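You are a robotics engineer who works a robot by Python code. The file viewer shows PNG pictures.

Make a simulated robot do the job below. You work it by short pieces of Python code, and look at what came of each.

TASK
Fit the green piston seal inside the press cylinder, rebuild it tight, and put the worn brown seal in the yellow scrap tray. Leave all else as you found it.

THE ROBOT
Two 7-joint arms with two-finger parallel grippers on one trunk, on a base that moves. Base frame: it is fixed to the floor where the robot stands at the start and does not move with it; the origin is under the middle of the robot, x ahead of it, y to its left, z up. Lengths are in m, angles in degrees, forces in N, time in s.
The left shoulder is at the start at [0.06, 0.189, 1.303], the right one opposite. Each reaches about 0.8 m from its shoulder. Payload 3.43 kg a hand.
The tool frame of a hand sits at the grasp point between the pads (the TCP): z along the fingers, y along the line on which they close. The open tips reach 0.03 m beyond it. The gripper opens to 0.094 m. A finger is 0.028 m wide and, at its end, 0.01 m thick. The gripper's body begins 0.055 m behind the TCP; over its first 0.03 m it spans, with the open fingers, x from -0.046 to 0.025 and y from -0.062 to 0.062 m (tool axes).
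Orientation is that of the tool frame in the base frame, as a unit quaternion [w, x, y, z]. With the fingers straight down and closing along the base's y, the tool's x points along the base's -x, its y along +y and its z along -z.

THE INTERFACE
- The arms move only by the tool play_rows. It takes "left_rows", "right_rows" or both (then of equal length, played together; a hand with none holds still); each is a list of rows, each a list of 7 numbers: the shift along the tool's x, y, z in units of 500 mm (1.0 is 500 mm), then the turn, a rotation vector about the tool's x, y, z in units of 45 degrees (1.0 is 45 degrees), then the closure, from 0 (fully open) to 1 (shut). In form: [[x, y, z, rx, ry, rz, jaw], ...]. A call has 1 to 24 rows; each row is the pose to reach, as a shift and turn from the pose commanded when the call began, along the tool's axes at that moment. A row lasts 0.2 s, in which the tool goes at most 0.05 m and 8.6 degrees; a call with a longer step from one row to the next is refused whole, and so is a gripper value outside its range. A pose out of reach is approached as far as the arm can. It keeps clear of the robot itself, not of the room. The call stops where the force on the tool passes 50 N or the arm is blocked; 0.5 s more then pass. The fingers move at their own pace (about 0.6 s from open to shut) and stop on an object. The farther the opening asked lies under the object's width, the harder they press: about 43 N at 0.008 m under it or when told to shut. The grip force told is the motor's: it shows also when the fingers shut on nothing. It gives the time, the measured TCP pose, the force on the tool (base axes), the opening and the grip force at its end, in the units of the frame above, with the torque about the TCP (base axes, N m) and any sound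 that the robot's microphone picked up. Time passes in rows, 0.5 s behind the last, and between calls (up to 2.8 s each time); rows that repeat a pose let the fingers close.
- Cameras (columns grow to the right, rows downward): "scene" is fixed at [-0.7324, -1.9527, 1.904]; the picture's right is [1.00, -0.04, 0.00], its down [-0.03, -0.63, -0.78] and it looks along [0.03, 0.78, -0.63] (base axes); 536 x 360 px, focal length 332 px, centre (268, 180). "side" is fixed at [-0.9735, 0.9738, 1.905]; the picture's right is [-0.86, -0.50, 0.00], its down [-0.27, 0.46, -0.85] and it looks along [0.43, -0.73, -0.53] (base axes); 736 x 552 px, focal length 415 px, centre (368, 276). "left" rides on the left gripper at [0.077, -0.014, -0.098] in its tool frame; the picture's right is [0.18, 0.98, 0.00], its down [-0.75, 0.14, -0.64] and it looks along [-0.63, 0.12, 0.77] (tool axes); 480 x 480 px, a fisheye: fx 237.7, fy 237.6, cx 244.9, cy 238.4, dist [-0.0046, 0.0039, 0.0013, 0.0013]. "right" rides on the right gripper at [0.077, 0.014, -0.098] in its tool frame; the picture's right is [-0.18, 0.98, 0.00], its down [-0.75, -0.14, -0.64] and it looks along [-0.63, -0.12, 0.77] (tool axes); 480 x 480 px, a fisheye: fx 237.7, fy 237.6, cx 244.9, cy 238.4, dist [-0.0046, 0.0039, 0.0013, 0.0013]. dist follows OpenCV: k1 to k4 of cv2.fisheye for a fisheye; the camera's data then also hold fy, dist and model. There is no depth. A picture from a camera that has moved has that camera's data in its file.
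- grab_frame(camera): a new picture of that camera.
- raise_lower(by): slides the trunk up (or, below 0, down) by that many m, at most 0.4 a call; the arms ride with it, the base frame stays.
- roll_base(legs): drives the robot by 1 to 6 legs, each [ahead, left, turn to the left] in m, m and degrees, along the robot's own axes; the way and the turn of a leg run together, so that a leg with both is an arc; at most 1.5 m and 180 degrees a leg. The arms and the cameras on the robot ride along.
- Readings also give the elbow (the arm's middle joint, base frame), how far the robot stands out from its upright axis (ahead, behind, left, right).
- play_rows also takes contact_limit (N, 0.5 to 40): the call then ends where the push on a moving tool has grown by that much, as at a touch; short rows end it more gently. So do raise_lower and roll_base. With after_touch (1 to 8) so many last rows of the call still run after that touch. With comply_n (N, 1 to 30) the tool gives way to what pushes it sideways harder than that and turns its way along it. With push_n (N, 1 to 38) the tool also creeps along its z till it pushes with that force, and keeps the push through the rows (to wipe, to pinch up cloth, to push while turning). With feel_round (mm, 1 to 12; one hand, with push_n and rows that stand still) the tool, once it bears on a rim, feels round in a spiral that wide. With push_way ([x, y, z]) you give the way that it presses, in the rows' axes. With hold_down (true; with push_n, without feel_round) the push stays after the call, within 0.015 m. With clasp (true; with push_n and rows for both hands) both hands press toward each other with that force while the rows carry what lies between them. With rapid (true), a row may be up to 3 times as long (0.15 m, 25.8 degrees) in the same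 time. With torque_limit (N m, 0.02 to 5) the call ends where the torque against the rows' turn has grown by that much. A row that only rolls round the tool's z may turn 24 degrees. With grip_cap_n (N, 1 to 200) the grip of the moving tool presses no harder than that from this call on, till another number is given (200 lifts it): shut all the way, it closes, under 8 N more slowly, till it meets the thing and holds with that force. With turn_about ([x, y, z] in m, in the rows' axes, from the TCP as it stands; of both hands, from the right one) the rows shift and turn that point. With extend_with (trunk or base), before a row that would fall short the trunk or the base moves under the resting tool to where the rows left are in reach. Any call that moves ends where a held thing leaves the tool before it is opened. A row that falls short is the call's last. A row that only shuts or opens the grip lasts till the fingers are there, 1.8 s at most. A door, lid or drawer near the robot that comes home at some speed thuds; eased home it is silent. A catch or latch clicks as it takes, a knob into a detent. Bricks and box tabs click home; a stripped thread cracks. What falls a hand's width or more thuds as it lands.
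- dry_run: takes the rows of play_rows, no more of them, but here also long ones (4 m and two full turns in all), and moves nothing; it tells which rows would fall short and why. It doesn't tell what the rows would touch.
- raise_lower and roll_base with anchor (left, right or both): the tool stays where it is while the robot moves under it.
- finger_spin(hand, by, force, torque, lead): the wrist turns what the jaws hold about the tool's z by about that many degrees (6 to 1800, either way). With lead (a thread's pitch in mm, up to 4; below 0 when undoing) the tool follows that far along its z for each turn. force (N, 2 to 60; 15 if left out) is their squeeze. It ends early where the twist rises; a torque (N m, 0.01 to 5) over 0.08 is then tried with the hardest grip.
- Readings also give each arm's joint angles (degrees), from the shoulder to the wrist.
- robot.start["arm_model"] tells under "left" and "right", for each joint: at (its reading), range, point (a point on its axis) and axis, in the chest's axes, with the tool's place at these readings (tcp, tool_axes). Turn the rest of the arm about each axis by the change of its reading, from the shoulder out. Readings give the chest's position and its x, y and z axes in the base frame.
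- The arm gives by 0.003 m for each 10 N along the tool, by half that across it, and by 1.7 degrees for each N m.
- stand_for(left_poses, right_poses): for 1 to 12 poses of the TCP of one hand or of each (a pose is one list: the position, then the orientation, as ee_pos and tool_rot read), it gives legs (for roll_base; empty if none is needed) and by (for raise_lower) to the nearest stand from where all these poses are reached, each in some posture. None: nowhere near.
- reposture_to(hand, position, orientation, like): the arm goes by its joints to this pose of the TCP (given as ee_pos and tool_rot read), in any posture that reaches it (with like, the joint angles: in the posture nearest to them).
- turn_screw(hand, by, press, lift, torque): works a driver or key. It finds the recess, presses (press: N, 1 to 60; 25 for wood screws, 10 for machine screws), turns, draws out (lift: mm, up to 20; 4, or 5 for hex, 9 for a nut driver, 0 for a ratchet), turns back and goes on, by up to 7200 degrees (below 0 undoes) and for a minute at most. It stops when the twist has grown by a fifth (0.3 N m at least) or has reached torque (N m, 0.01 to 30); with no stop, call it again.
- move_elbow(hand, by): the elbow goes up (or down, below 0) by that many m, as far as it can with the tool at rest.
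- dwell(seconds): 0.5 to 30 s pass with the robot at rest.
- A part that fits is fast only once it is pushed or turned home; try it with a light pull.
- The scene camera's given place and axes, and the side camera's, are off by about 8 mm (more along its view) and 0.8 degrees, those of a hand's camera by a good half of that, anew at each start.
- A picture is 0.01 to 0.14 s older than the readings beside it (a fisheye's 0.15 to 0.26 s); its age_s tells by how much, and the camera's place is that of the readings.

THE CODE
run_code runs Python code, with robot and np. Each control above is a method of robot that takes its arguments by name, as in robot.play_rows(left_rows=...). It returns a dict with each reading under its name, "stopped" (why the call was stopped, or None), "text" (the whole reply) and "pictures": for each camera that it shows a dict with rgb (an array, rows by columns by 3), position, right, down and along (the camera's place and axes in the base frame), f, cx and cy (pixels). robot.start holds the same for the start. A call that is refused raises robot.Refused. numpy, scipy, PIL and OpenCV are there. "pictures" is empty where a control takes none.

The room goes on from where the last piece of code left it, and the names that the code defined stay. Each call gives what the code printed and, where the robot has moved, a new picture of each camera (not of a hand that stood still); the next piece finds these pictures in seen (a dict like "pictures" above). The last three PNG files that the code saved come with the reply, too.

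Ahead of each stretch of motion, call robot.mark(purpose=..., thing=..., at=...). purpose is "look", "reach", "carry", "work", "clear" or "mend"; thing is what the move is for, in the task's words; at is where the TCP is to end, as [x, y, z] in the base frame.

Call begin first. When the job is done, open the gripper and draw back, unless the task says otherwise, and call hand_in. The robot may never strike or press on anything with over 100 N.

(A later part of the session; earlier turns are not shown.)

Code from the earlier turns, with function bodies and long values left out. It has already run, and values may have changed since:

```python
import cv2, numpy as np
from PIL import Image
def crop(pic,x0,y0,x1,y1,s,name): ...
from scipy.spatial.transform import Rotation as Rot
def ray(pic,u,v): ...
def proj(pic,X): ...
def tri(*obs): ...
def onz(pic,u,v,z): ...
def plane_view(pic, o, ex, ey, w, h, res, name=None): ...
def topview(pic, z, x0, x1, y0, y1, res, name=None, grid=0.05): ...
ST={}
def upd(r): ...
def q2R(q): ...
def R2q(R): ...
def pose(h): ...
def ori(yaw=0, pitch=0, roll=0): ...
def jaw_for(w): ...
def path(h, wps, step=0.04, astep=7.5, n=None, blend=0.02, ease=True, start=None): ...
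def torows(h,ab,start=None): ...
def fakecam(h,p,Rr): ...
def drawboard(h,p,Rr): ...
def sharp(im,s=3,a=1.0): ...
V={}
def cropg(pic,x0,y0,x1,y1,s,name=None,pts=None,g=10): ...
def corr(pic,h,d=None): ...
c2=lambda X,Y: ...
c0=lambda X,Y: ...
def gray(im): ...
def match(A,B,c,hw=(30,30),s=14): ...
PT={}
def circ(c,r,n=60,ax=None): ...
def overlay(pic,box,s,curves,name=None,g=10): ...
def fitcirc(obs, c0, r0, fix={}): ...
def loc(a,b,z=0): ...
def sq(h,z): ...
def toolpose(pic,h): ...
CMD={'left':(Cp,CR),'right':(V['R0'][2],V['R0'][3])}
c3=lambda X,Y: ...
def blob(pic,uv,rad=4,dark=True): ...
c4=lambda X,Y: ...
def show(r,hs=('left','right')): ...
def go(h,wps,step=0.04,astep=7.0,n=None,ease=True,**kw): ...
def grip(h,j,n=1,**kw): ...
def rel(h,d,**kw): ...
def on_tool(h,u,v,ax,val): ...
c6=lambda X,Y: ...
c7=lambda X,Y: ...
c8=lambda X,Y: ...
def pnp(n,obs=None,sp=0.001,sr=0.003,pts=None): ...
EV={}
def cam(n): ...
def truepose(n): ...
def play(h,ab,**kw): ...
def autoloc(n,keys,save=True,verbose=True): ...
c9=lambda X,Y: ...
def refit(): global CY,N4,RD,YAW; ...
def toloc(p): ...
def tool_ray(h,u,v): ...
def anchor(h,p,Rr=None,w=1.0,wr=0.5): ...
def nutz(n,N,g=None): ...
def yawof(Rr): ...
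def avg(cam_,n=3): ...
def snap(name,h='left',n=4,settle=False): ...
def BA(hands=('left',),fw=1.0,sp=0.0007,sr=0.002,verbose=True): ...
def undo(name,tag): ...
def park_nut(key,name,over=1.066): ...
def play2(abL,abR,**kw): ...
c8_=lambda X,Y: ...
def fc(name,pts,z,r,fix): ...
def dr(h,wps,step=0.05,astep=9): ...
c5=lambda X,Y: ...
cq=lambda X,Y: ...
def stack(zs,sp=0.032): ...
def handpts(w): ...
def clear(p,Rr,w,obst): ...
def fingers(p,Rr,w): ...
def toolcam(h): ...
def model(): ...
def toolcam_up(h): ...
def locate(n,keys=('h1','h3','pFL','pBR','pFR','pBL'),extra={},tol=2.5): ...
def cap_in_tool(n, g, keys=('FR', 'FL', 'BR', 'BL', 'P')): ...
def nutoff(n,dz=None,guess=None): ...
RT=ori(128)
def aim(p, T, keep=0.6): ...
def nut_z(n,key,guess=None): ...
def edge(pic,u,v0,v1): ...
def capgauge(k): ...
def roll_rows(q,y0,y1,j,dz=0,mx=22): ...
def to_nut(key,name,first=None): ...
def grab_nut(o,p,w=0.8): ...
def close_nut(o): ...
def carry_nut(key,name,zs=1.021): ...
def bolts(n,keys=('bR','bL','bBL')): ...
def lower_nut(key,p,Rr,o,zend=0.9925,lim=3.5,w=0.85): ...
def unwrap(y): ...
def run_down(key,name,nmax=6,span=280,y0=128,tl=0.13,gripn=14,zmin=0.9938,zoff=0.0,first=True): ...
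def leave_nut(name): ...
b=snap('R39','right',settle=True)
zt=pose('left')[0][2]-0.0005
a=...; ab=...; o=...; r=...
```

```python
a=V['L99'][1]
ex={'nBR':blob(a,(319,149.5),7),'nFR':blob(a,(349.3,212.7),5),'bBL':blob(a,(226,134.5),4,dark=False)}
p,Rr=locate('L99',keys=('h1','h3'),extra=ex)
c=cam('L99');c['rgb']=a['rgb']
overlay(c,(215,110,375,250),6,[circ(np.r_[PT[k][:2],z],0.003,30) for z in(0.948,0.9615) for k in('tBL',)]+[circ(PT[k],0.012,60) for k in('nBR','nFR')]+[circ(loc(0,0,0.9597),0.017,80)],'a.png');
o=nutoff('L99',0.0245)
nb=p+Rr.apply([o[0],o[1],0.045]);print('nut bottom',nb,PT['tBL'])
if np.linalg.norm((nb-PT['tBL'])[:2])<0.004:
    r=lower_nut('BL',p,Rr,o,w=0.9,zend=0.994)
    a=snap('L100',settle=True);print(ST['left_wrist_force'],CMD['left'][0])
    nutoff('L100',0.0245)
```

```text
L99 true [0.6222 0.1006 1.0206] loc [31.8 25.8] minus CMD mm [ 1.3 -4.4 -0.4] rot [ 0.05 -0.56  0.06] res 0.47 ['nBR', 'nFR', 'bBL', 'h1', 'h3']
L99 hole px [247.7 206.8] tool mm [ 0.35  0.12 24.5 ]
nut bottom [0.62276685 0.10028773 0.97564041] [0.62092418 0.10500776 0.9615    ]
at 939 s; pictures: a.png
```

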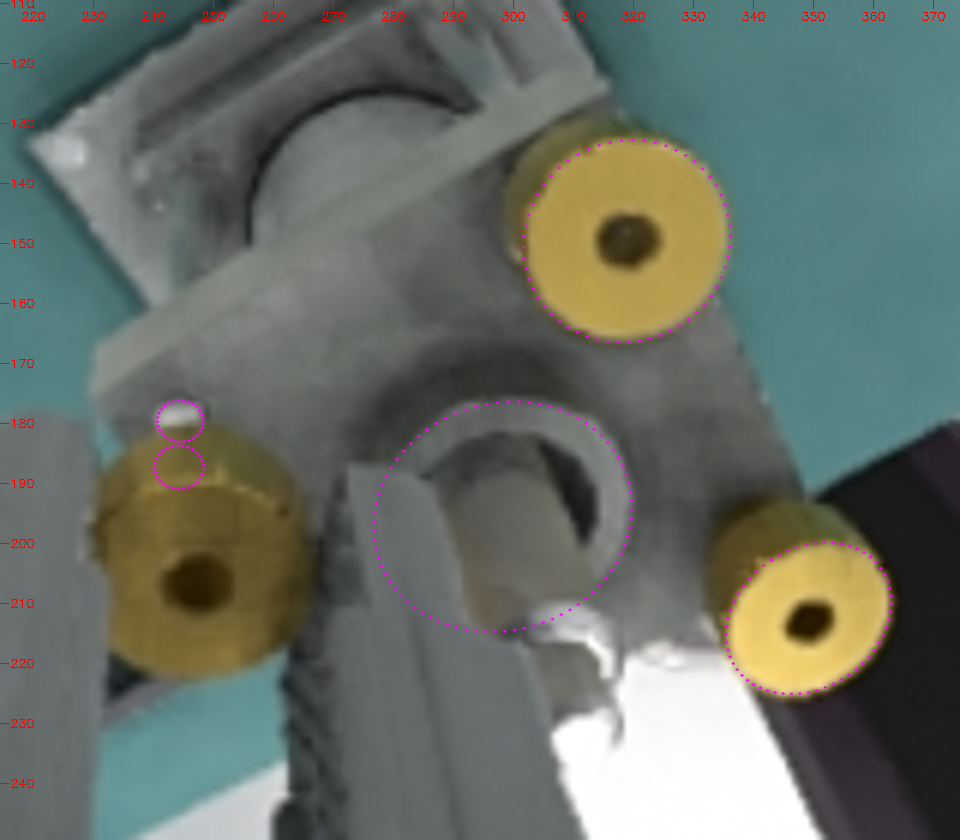

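```python
anchor('left',p,Rr,w=0.9,wr=0.6)
T=PT['tBL'];tgt=np.r_[T[:2]-RT.apply([o[0],o[1],0])[:2],1.0115]
r=go('left',[(tgt,RT)],n=2,ease=False)
a=snap('L100',settle=True)
EV.pop('L100',None);c=cam('L100')
ex={'nBR':blob(a,proj(c,PT['nBR']),7),'nFR':blob(a,proj(c,PT['nFR']),6)};ex.update(bolts('L100',('bBL',)))
p,Rr=locate('L100',keys=('h1','h3'),extra=ex)
o=nutoff('L100',0.0245)
nb=p+Rr.apply([o[0],o[1],0.045]);print('nut bottom',nb,PT['tBL'])
if np.linalg.norm((nb-PT['tBL'])[:2])<0.002:
    d=(T-nb)[:2]*0.9;p0,R0=CMD['left']
    ab=[(p0+[d[0],d[1],-0.001-0.003*i],R0,1.0) for i in range(6)]+[(p0+[d[0],d[1],-0.018],R0,1.0)]
    r=play('left',ab,contact_limit=3.5);show(r,('left',))
    a=snap('L101',settle=True);print(ST['left_wrist_force'],CMD['left'][0]);nutoff('L101',0.0245)
cropg(a,130,60,370,300,4,'a.png');
```

```text
left pos [0.6217 0.1075 1.0113] z [-0.004  0.002 -1.   ] yaw 127.9 F [-0.1, 0.6, -0.4] T [-0.02, 0.0, -0.02] w 0.0233 ff 21.3 q [-11.3, 39.5, 32.7, 80.5, -0.1, 27.4, 139.4]
  t 940.0 | 
L100 true [0.6212 0.1065 1.0105] loc [30.1 31.5] minus CMD mm [ 0.4  1.1 -1. ] rot [ 0.14 -0.03  0.06] res 0.45 ['nBR', 'nFR', 'bBL', 'h1', 'h3']
L100 hole px [247.6 206.8] tool mm [ 0.33  0.09 24.5 ]
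nut bottom [0.62136953 0.10624511 0.96552237] [0.62092418 0.10500776 0.9615    ]
left pos [0.6201 0.1066 0.998 ] z [-0.004 -0.    -1.   ] yaw 127.9 F [-1.1, -1.2, -0.5] T [-0.06, 0.01, 0.02] w 0.0233 ff 20.8 q [-11.4, 41.4, 33.1, 79.4, 0.0, 26.1, 139.4]
  t 942.4 | stopped in row 7 (left hand): the force on the tool changed by as much as was asked; the commanded pose now lies on the row's line, as far along as the tool got
[-0.7, -3.1, -1.3] [0.62039931 0.10424439 0.99805   ]
L101 hole px [247.9 206.7] tool mm [ 0.45  0.23 24.5 ]
at 943 s; pictures: scene, right, left, side, a.png
```

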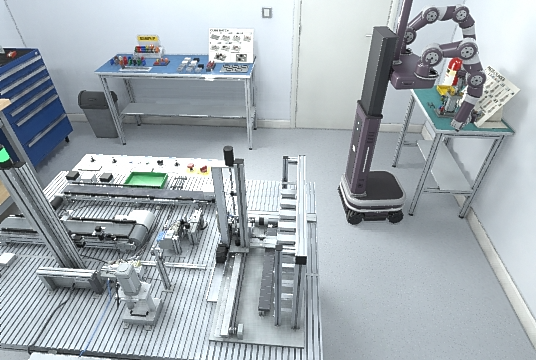

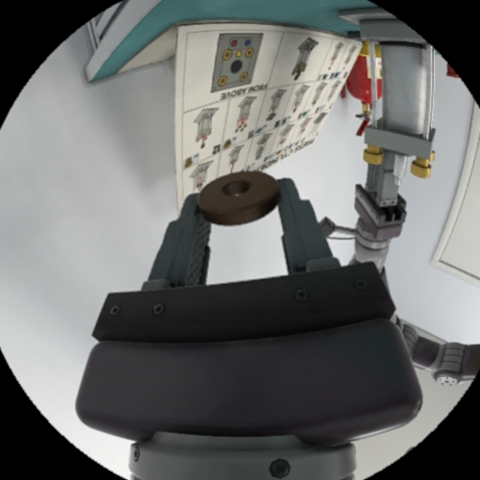

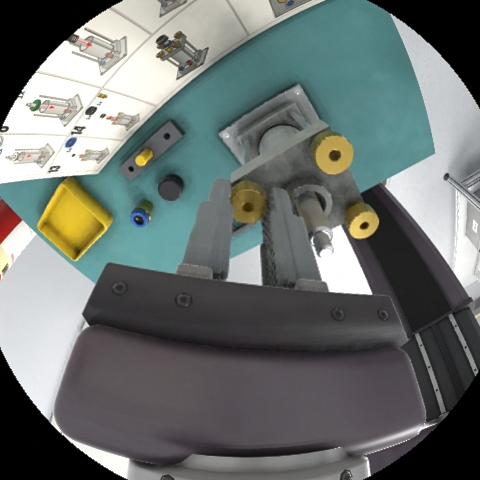

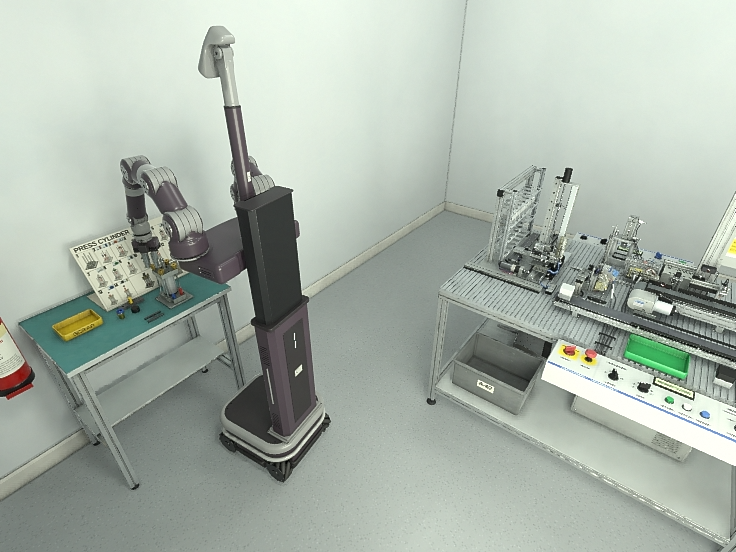

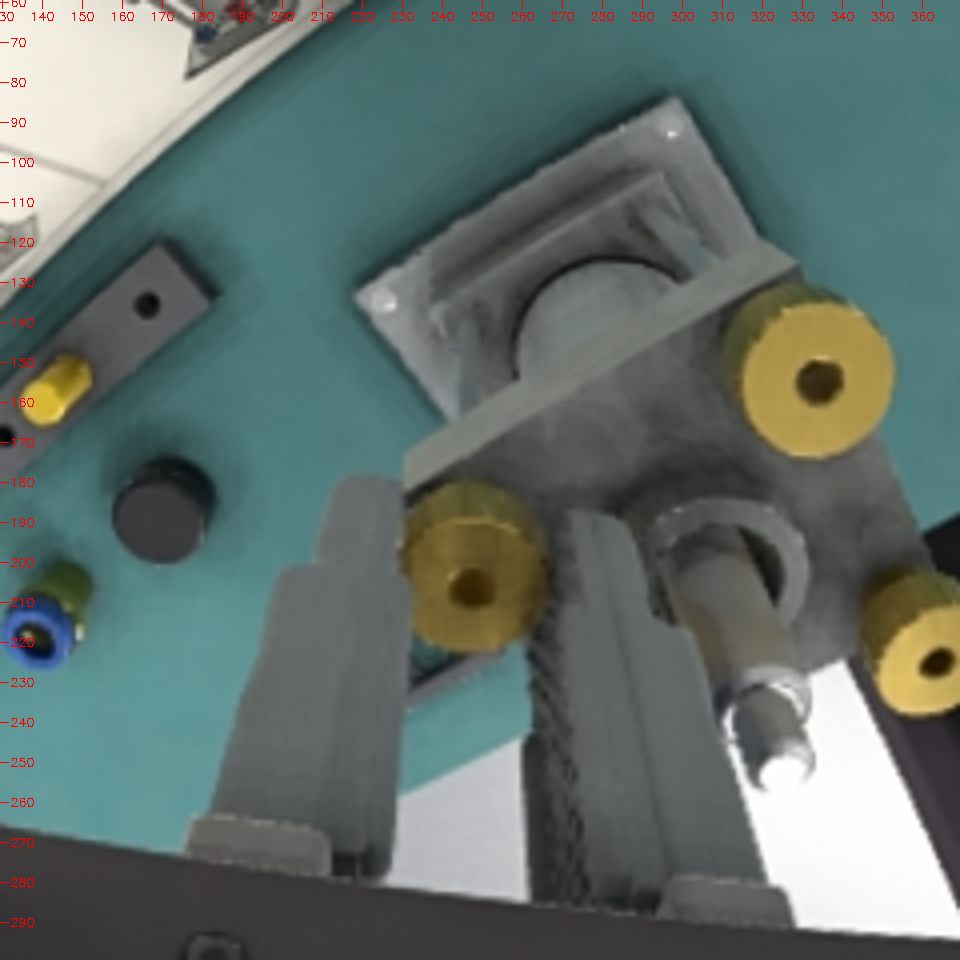

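```python
q,R0=CMD['left'];CMD['left']=(q,R0)
import types
_rr=roll_rows
def run_down(key,name,nmax=6,span=280,y0=128,tl=0.13,gripn=14,zmin=0.9938,zoff=0.0,first=True,d0=(0,0)):
    T=PT['t'+key];robot.mark(purpose='work',thing=name+' nut of the press cylinder',at=[T[0],T[1],0.994])
    jo=jaw_for(0.030);tot=0
    for i in range(nmax):
        q,R0=CMD['left']
        if i==0: q=q+[d0[0],d0[1],0]
        if i>0 or not first:
            y=unwrap(yawof(R0))
            r=play('left',[(q,R0,jo)]+roll_rows(q,y,y0,jo)+[(q,ori(y0),1.0)],grip_cap_n=gripn)
            if r['stopped']: show(r,('left',));return r,tot
        dz=-min(0.00078,max(0,q[2]+zoff-zmin))
        r=play('left',roll_rows(q,y0,y0-span,1.0,dz=dz),torque_limit=tl,grip_cap_n=gripn)
        y=unwrap(yawof(pose('left')[1]));tot+=y0-y
        print(i,'tot %.0f'%tot,'z %.4f'%pose('left')[0][2],'F',ST['left_wrist_force'],'T',ST['left_wrist_torque'],'w',ST['left_gripper_width'],'q7',ST['left_joint angles'][6],'t',ST['time_s'],r['stopped'])
        if r['stopped']:
            CMD['left']=pose('left');return r,tot
        if np.linalg.norm(ST['left_wrist_force'])>9: return r,tot
    return r,tot
r,tot=run_down('BL','back left',nmax=7,zoff=-0.0003,d0=(-0.0001,-0.0004))
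b=snap('R40','right',settle=True);cropg(b,345,110,455,210,9,'b.png');print(capgauge('R40'))
a=snap('L102');nutoff('L102',0.0245);show(r,('left',));print(CMD['left'][0])
```

```text
0 tot 280 z 0.9971 F [-2.4, -2.9, 0.2] T [-0.07, 0.0, 0.0] w 0.0233 q7 -141.0 t 946.1 None
1 tot 561 z 0.9956 F [2.8, -3.5, 0.0] T [-0.1, -0.05, -0.01] w 0.0231 q7 -141.5 t 954.1 None
2 tot 841 z 0.9950 F [-0.6, -5.7, -0.4] T [-0.18, 0.06, 0.03] w 0.0228 q7 -141.8 t 962.6 None
3 tot 1122 z 0.9943 F [2.5, -4.0, 0.7] T [-0.07, 0.0, 0.03] w 0.0228 q7 -141.1 t 970.5 None
4 tot 1402 z 0.9934 F [2.3, -1.6, -0.1] T [-0.05, -0.06, -0.04] w 0.0231 q7 -141.0 t 978.5 None
5 tot 1473 z 0.9926 F [0.3, -1.3, -0.2] T [0.03, -0.04, -0.09] w 0.023 q7 68.7 t 984.6 stopped in row 5 (left hand): the torque grew by the amount asked; the commanded pose is now the measured one
[150.69 149.05 127.68]
L102 hole px [247.6 207.1] tool mm [ 0.12  0.12 24.5 ]
left pos [0.6204 0.1058 0.9926] z [ 0.003  0.004 -1.   ] yaw 57.1 F [-0.5, -1.5, -0.4] T [-0.04, -0.07, -0.08] w 0.0229 ff 11.8 q [-11.4, 41.7, 34.1, 78.2, -0.3, 25.7, 68.7]
  t 985.1 | stopped in row 5 (left hand): the torque grew by the amount asked; the commanded pose is now the measured one
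[0.6204 0.1058 0.9926]
at 985 s; pictures: scene, right, left, side, b.png
```

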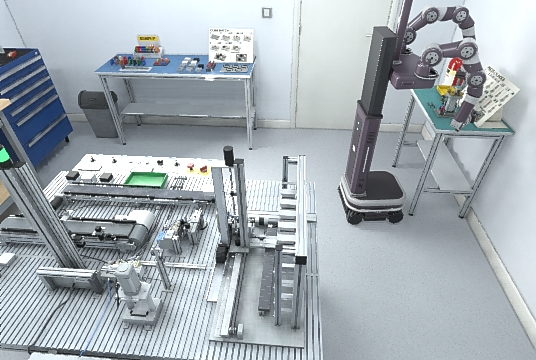

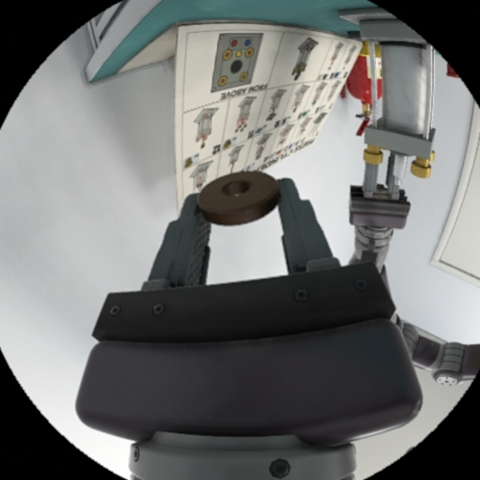

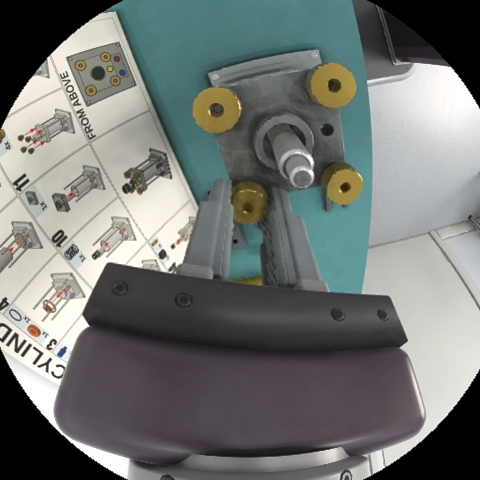

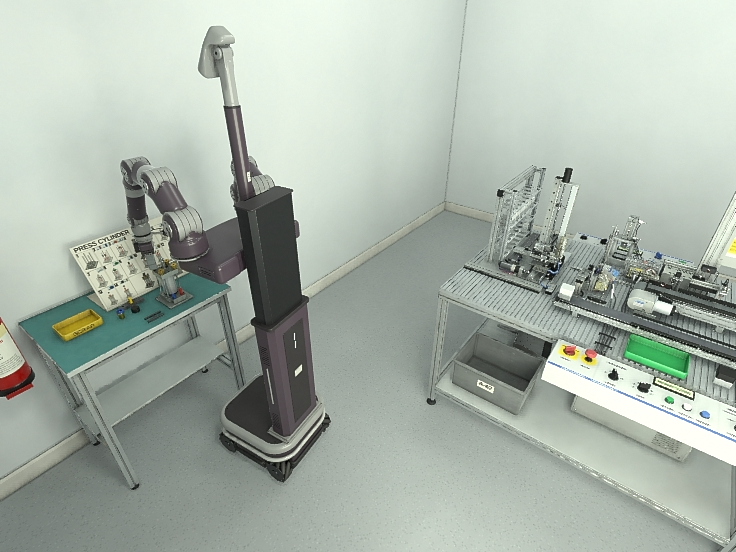

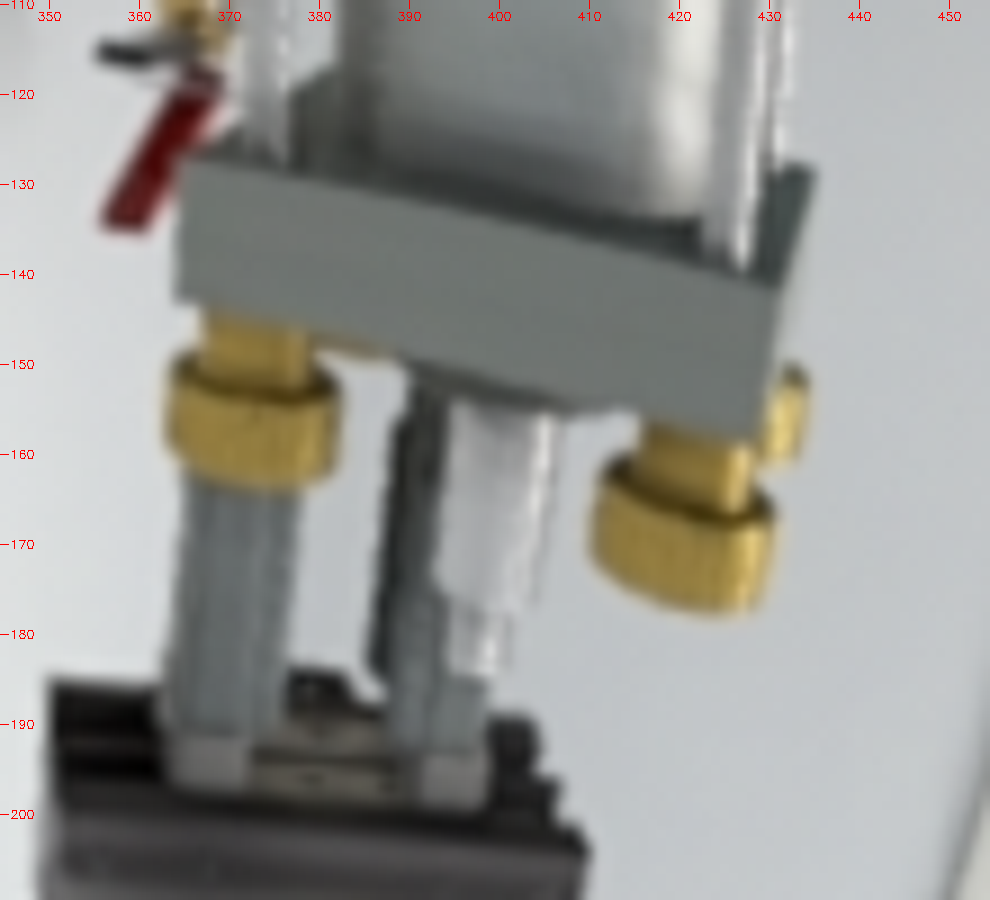

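```python
def tighten(key,name,tl=0.45,span=120,stepdeg=6,close=True):
    T=PT['t'+key];robot.mark(purpose='work',thing=name+' nut of the press cylinder',at=[T[0],T[1],0.9935])
    q,R0=CMD['left'];y0=unwrap(yawof(R0));ym=unwrap(yawof(pose('left')[1]))
    if close: r=play('left',[(q,R0,1.0)],grip_cap_n=50)
    n=int(span/stepdeg)
    Rz=lambda d:Rot.from_euler('z',d,degrees=True)*R0
    r=play('left',[(q,Rz(-stepdeg*(i+1)),1.0) for i in range(n)],torque_limit=tl,grip_cap_n=50)
    show(r,('left',));print('turned %.1f'%(ym-unwrap(yawof(pose('left')[1]))))
    if r['stopped']: CMD['left']=pose('left')
    return r
a0=V['L102'][1]
r=tighten('BL','back left',tl=0.42)
b=snap('R41','right');cropg(b,345,110,455,210,9,'b.png');print(capgauge('R41'))
a=snap('L103')
Image.fromarray(np.hstack([cropg(x,222,178,272,228,10) for x in(a0,a)])).save('a.png')
```

```text
left pos [0.6206 0.1056 0.9928] z [ 0.006  0.001 -1.   ] yaw 16.0 F [-0.2, -2.8, 0.6] T [-0.05, -0.02, -0.17] w 0.0224 ff 41.6 q [-11.4, 41.7, 34.2, 78.3, 0.1, 25.6, 27.2]
  t 989.5 | stopped in row 8 (left hand): the torque grew by the amount asked; the commanded pose is now the measured one
turned 41.1
[150.66 147.21 127.66]
at 990 s; pictures: scene, left, side, b.png, a.png
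```

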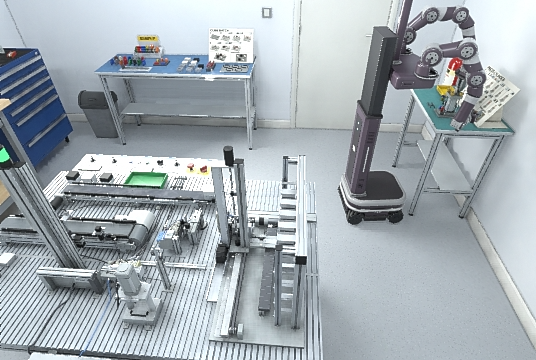

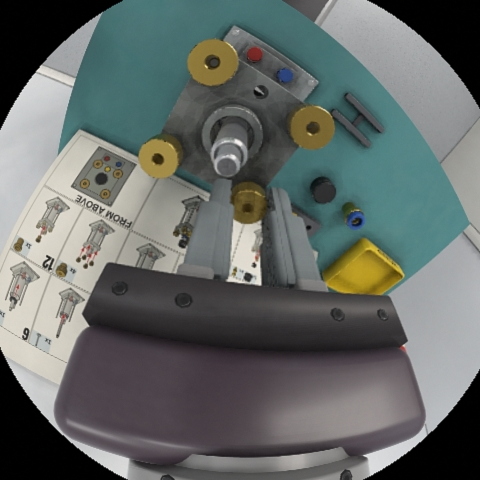

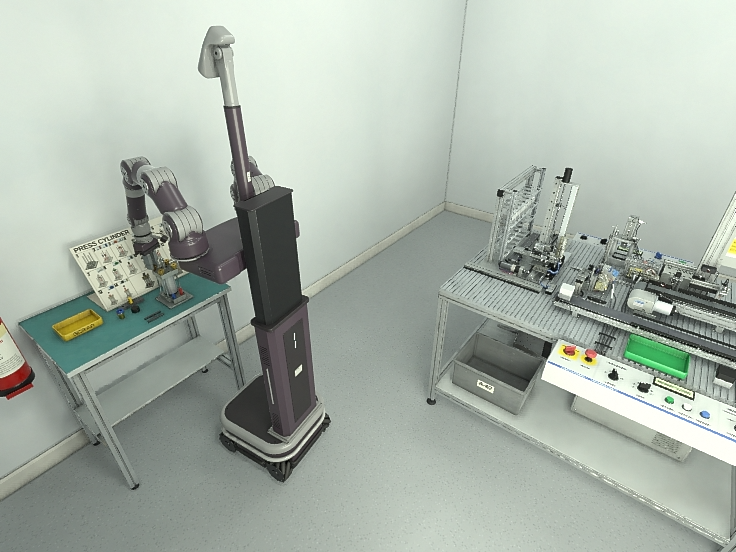

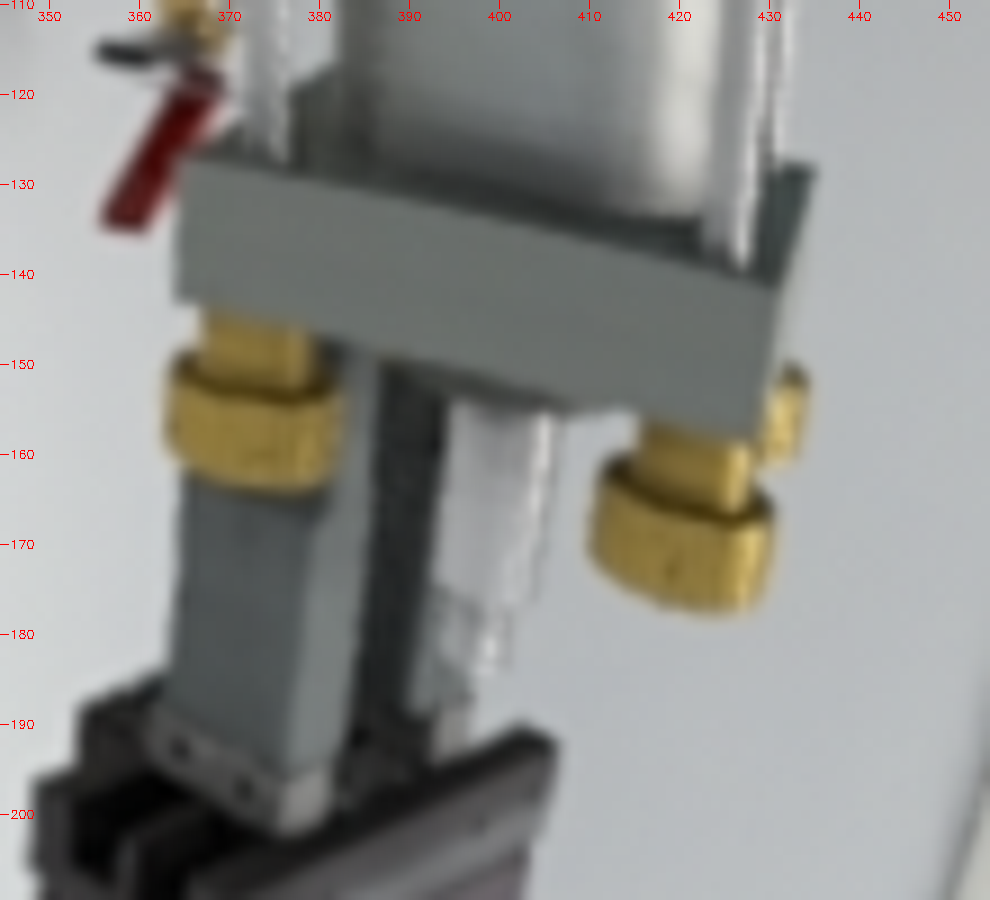

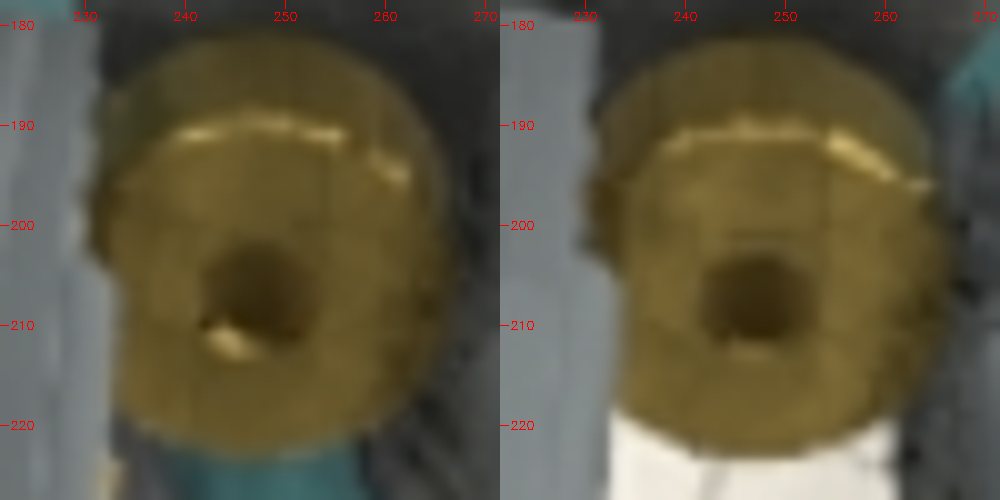

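```python
NAME=dict(FL='front left',FR='front right',BL='back left',BR='back right')
def hop(key,yaw,zf=0.9942,zh=1.013):
    T=PT['t'+key];q,R0=CMD['left'];y0=unwrap(yawof(R0));jo=jaw_for(0.033)
    robot.mark(purpose='reach',thing=NAME[key]+' nut of the press cylinder',at=[T[0],T[1],0.9935])
    r=play('left',[(q,R0,jo)])
    mid=lambda f,z:np.r_[q[:2]+f*(T[:2]-q[:2]),z]
    yy=lambda f:ori(y0+f*(yaw-y0))
    wp=[(mid(0,1.006),yy(0.55),jo),(mid(0.12,zh),yy(1),jo),(mid(0.85,zh),yy(1),jo),(mid(1,1.006),yy(1),jo),(mid(1,zf),yy(1),jo)]
    r=play('left',path('left',wp,step=0.02,astep=7.6,start=CMD['left']));show(r,('left',));return r
def centre_on(n,key):
    a=snap(n,settle=True);zt=pose('left')[0][2]-0.0003
    o=nutoff(n,zt-0.969);return o,zt
r=hop('FR',38)
o,zt=centre_on('L104','FR')
cropg(V['L104'][1],130,60,370,300,4,'a.png');
```

```text
left pos [0.5546 0.0541 0.9932] z [ 0.001 -0.002 -1.   ] yaw 38.1 F [0.2, 0.0, 0.1] T [0.0, 0.0, 0.04] w 0.0333 ff 0.0 q [-21.3, 34.3, 39.5, 88.0, 0.4, 18.0, 59.0]
  t 992.2 | 
L104 hole px [249.1 205.4] tool mm [ 1.59  0.76 24.4 ]
at 993 s; pictures: scene, left, side, a.png
```

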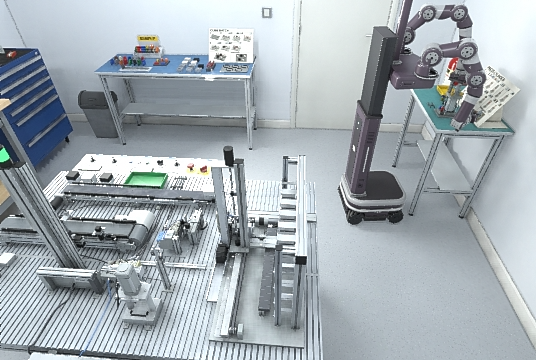

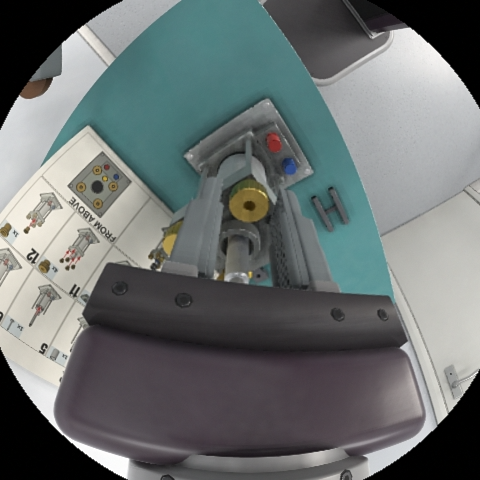

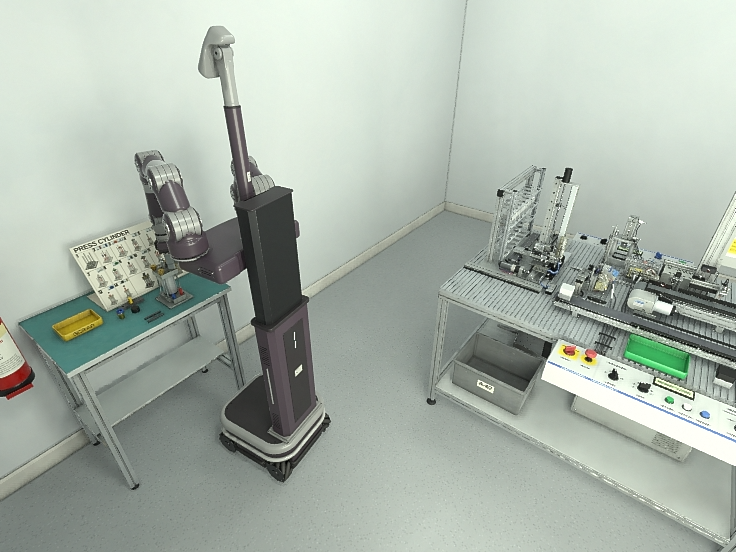

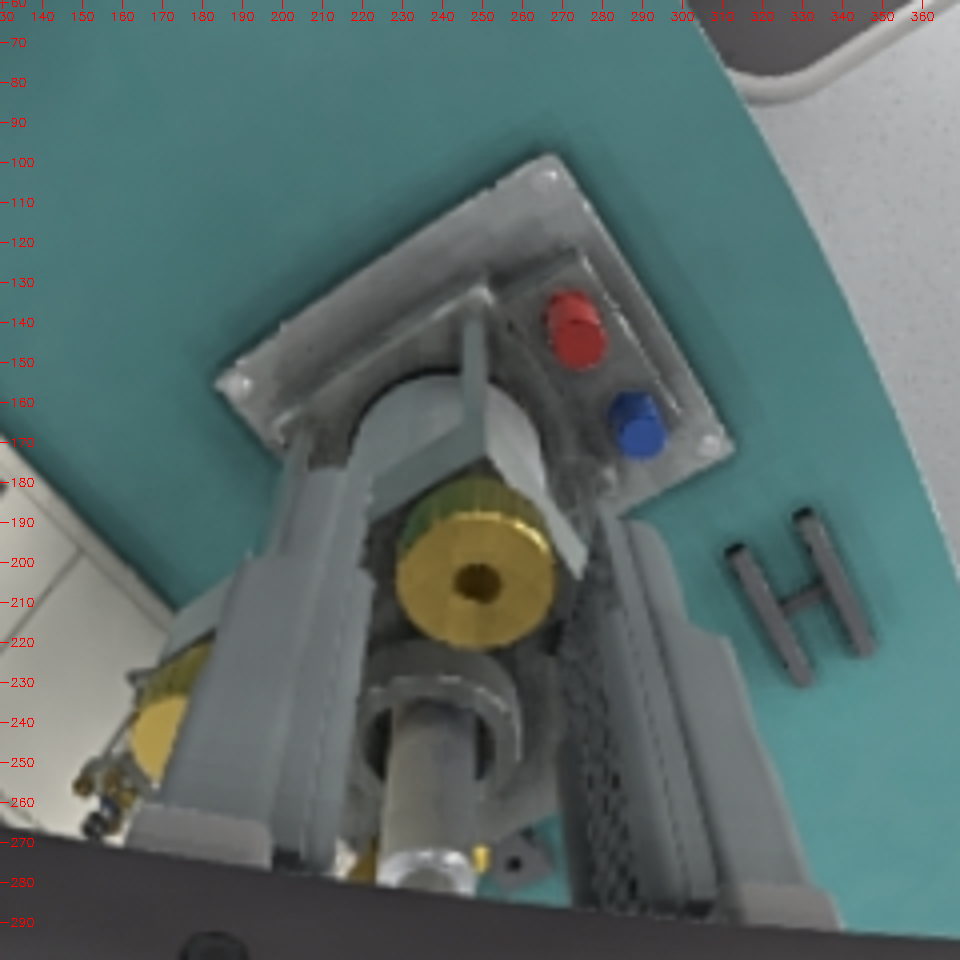

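```python
def grip_tighten(key,o,zt,tl=0.5,w=0.8,**kw):
    p0,R0=CMD['left'];q=p0+R0.apply([o[0],o[1],0])*w+[0,0,np.clip(0.9934-zt,-0.002,0.002)*0.7]
    r=play('left',[(q,R0,jaw_for(0.029)),(q,R0,1.0)],grip_cap_n=50);show(r,('left',))
    return tighten(key,NAME[key],tl=tl,close=False,**kw)
r=grip_tighten('FR',o,zt)
b=snap('R42','right');cropg(b,345,110,455,210,9,'b.png');print(capgauge('R42'))
```

```text
left pos [0.5546 0.0542 0.9953] z [ 0.001 -0.002 -1.   ] yaw 38.1 F [2.0, 2.4, 0.2] T [0.06, 0.0, -0.05] w 0.022 ff 43.0 q [-21.5, 34.0, 39.7, 88.3, 0.4, 17.9, 59.1]
  t 993.3 | 
left pos [0.5529 0.0538 0.9951] z [-0.004  0.    -1.   ] yaw -8.7 F [0.1, 2.0, 0.2] T [0.03, -0.02, -0.1] w 0.022 ff 43.2 q [-21.6, 34.3, 39.5, 87.9, 0.1, 18.6, 12.7]
  t 997.2 | stopped in row 9 (left hand): the torque grew by the amount asked; the commanded pose is now the measured one
turned 46.8
[150.67 149.14 127.7 ]
at 997 s; pictures: scene, right, left, side, b.png
```

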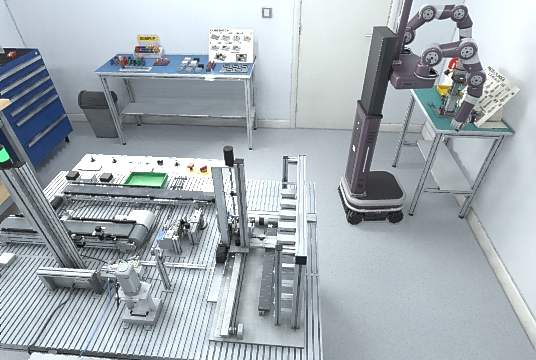

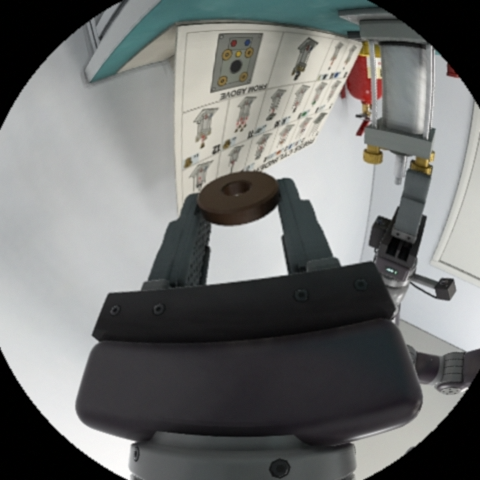

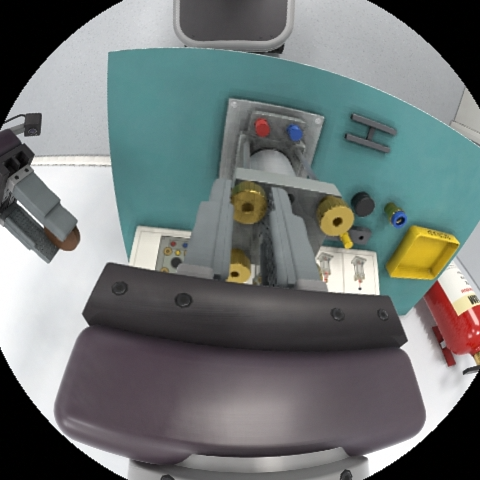

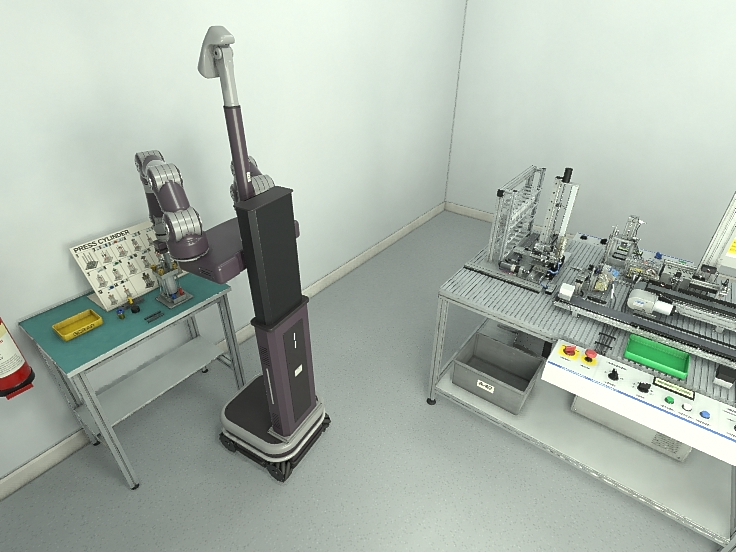

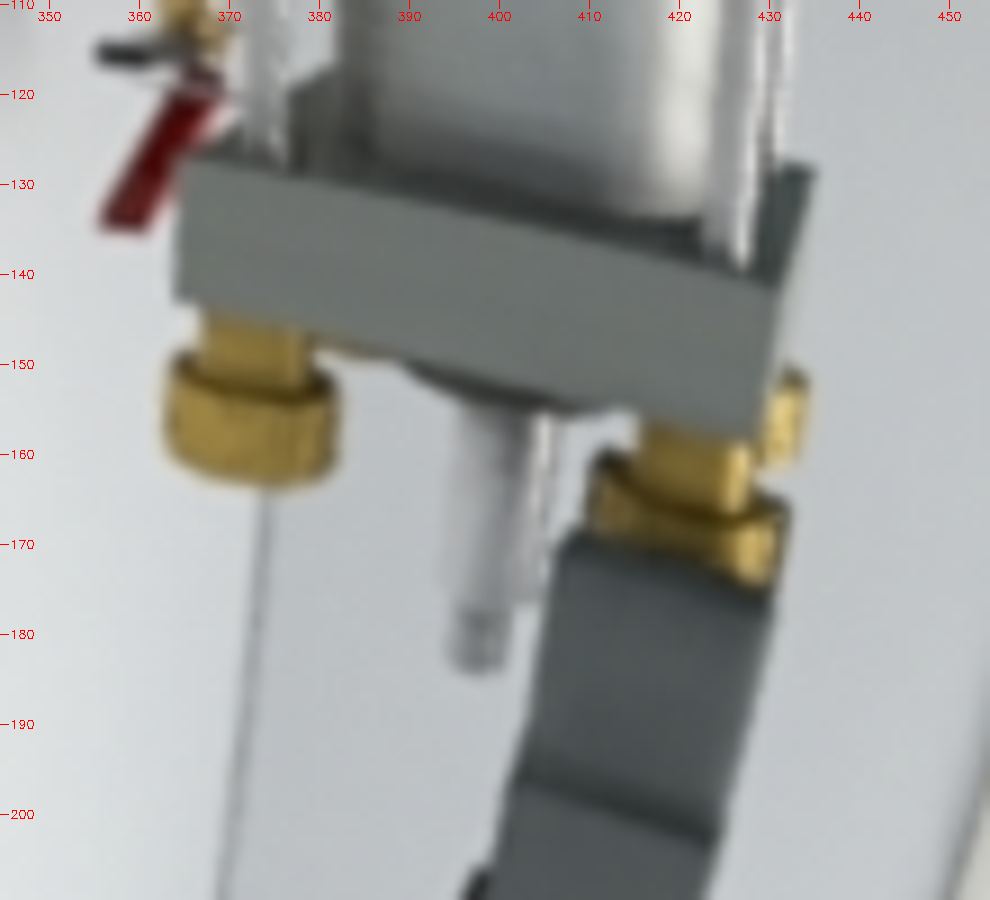

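```python
r=hop('FL',-7,zf=0.9938)
o,zt=centre_on('L105','FL')
if np.hypot(o[0],o[1])<0.003:
    r=grip_tighten('FL',o,zt,span=140,stepdeg=7)
b=snap('R43','right');cropg(b,345,110,455,210,9,'b.png');print(capgauge('R43'))
```

```text
left pos [0.5615 0.112  0.9949] z [-0.002  0.002 -1.   ] yaw -6.5 F [0.3, -0.2, -0.6] T [-0.03, -0.02, -0.01] w 0.0333 ff 0.1 q [-12.5, 32.7, 40.5, 89.9, -0.2, 16.9, 6.0]
  t 999.4 | 
L105 hole px [249.8 206.6] tool mm [ 0.24  1.42 25.3 ]
left pos [0.5619 0.112  0.9934] z [-0.002  0.002 -1.   ] yaw -6.5 F [-0.5, -1.4, 1.3] T [0.0, 0.0, -0.02] w 0.0226 ff 43.3 q [-12.3, 33.0, 40.5, 89.7, -0.3, 16.9, 6.0]
  t 1000.5 | 
left pos [0.561  0.1129 0.9925] z [-0.001 -0.004 -1.   ] yaw -146.2 F [-1.5, 2.4, 2.7] T [0.01, 0.01, 0.3] w 0.0227 ff 43.2 q [-12.1, 32.9, 40.6, 90.0, 0.8, 16.5, -134.9]
  t 1005.3 | 
turned 139.6
[150.65 150.2  127.54]
at 1005 s; pictures: scene, left, side, b.png
```

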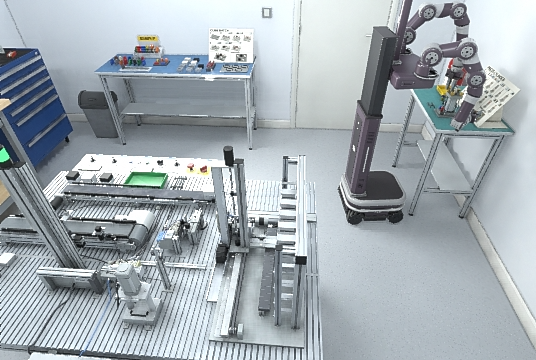

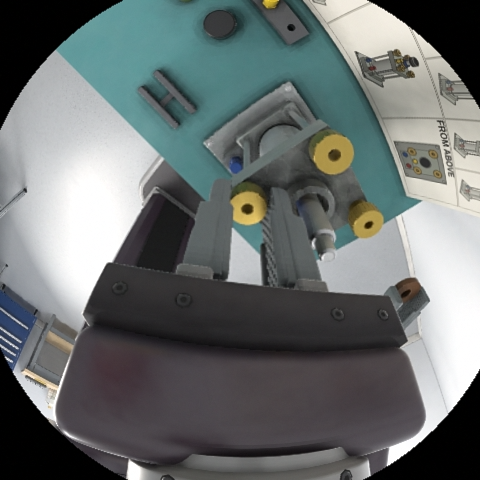

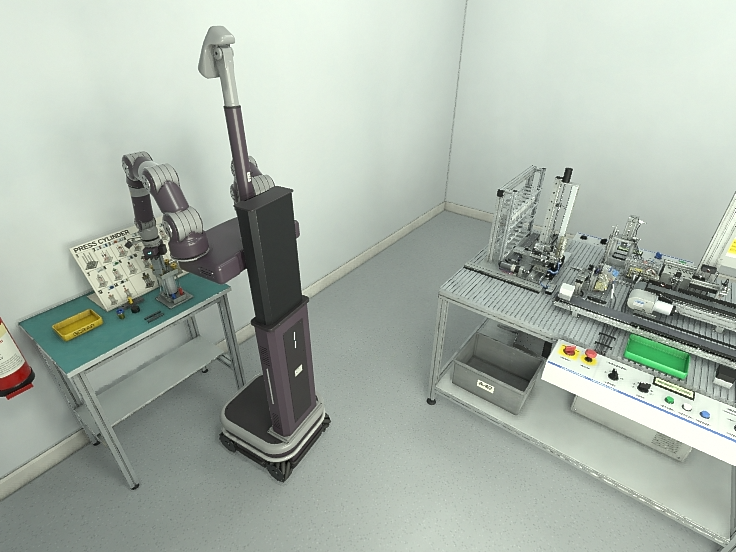

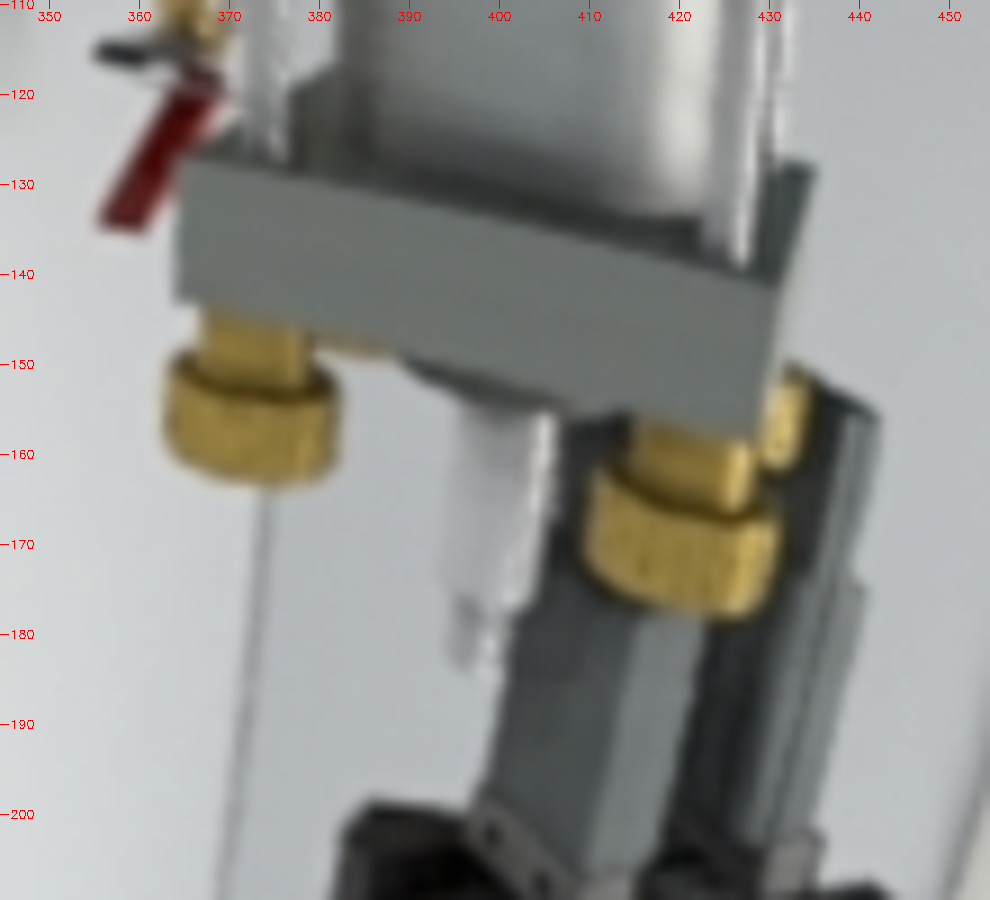

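```python
r=tighten('FL','front left',tl=0.22,span=32,stepdeg=4,close=False)
b=snap('R44','right');cropg(b,345,110,455,210,9,'b.png');print(capgauge('R44'))
```

```text
left pos [0.5611 0.1121 0.9946] z [ 0.    -0.002 -1.   ] yaw -172.8 F [0.2, -1.6, 0.5] T [0.02, 0.01, -0.09] w 0.0223 ff 43.5 q [-12.2, 33.0, 40.6, 89.9, 0.1, 16.5, -160.8]
  t 1007.6 | stopped in row 8 (left hand): the torque grew by the amount asked; the commanded pose is now the measured one
turned 26.6
[150.73 150.44 127.58]
at 1008 s; pictures: scene, right, left, side, b.png
```

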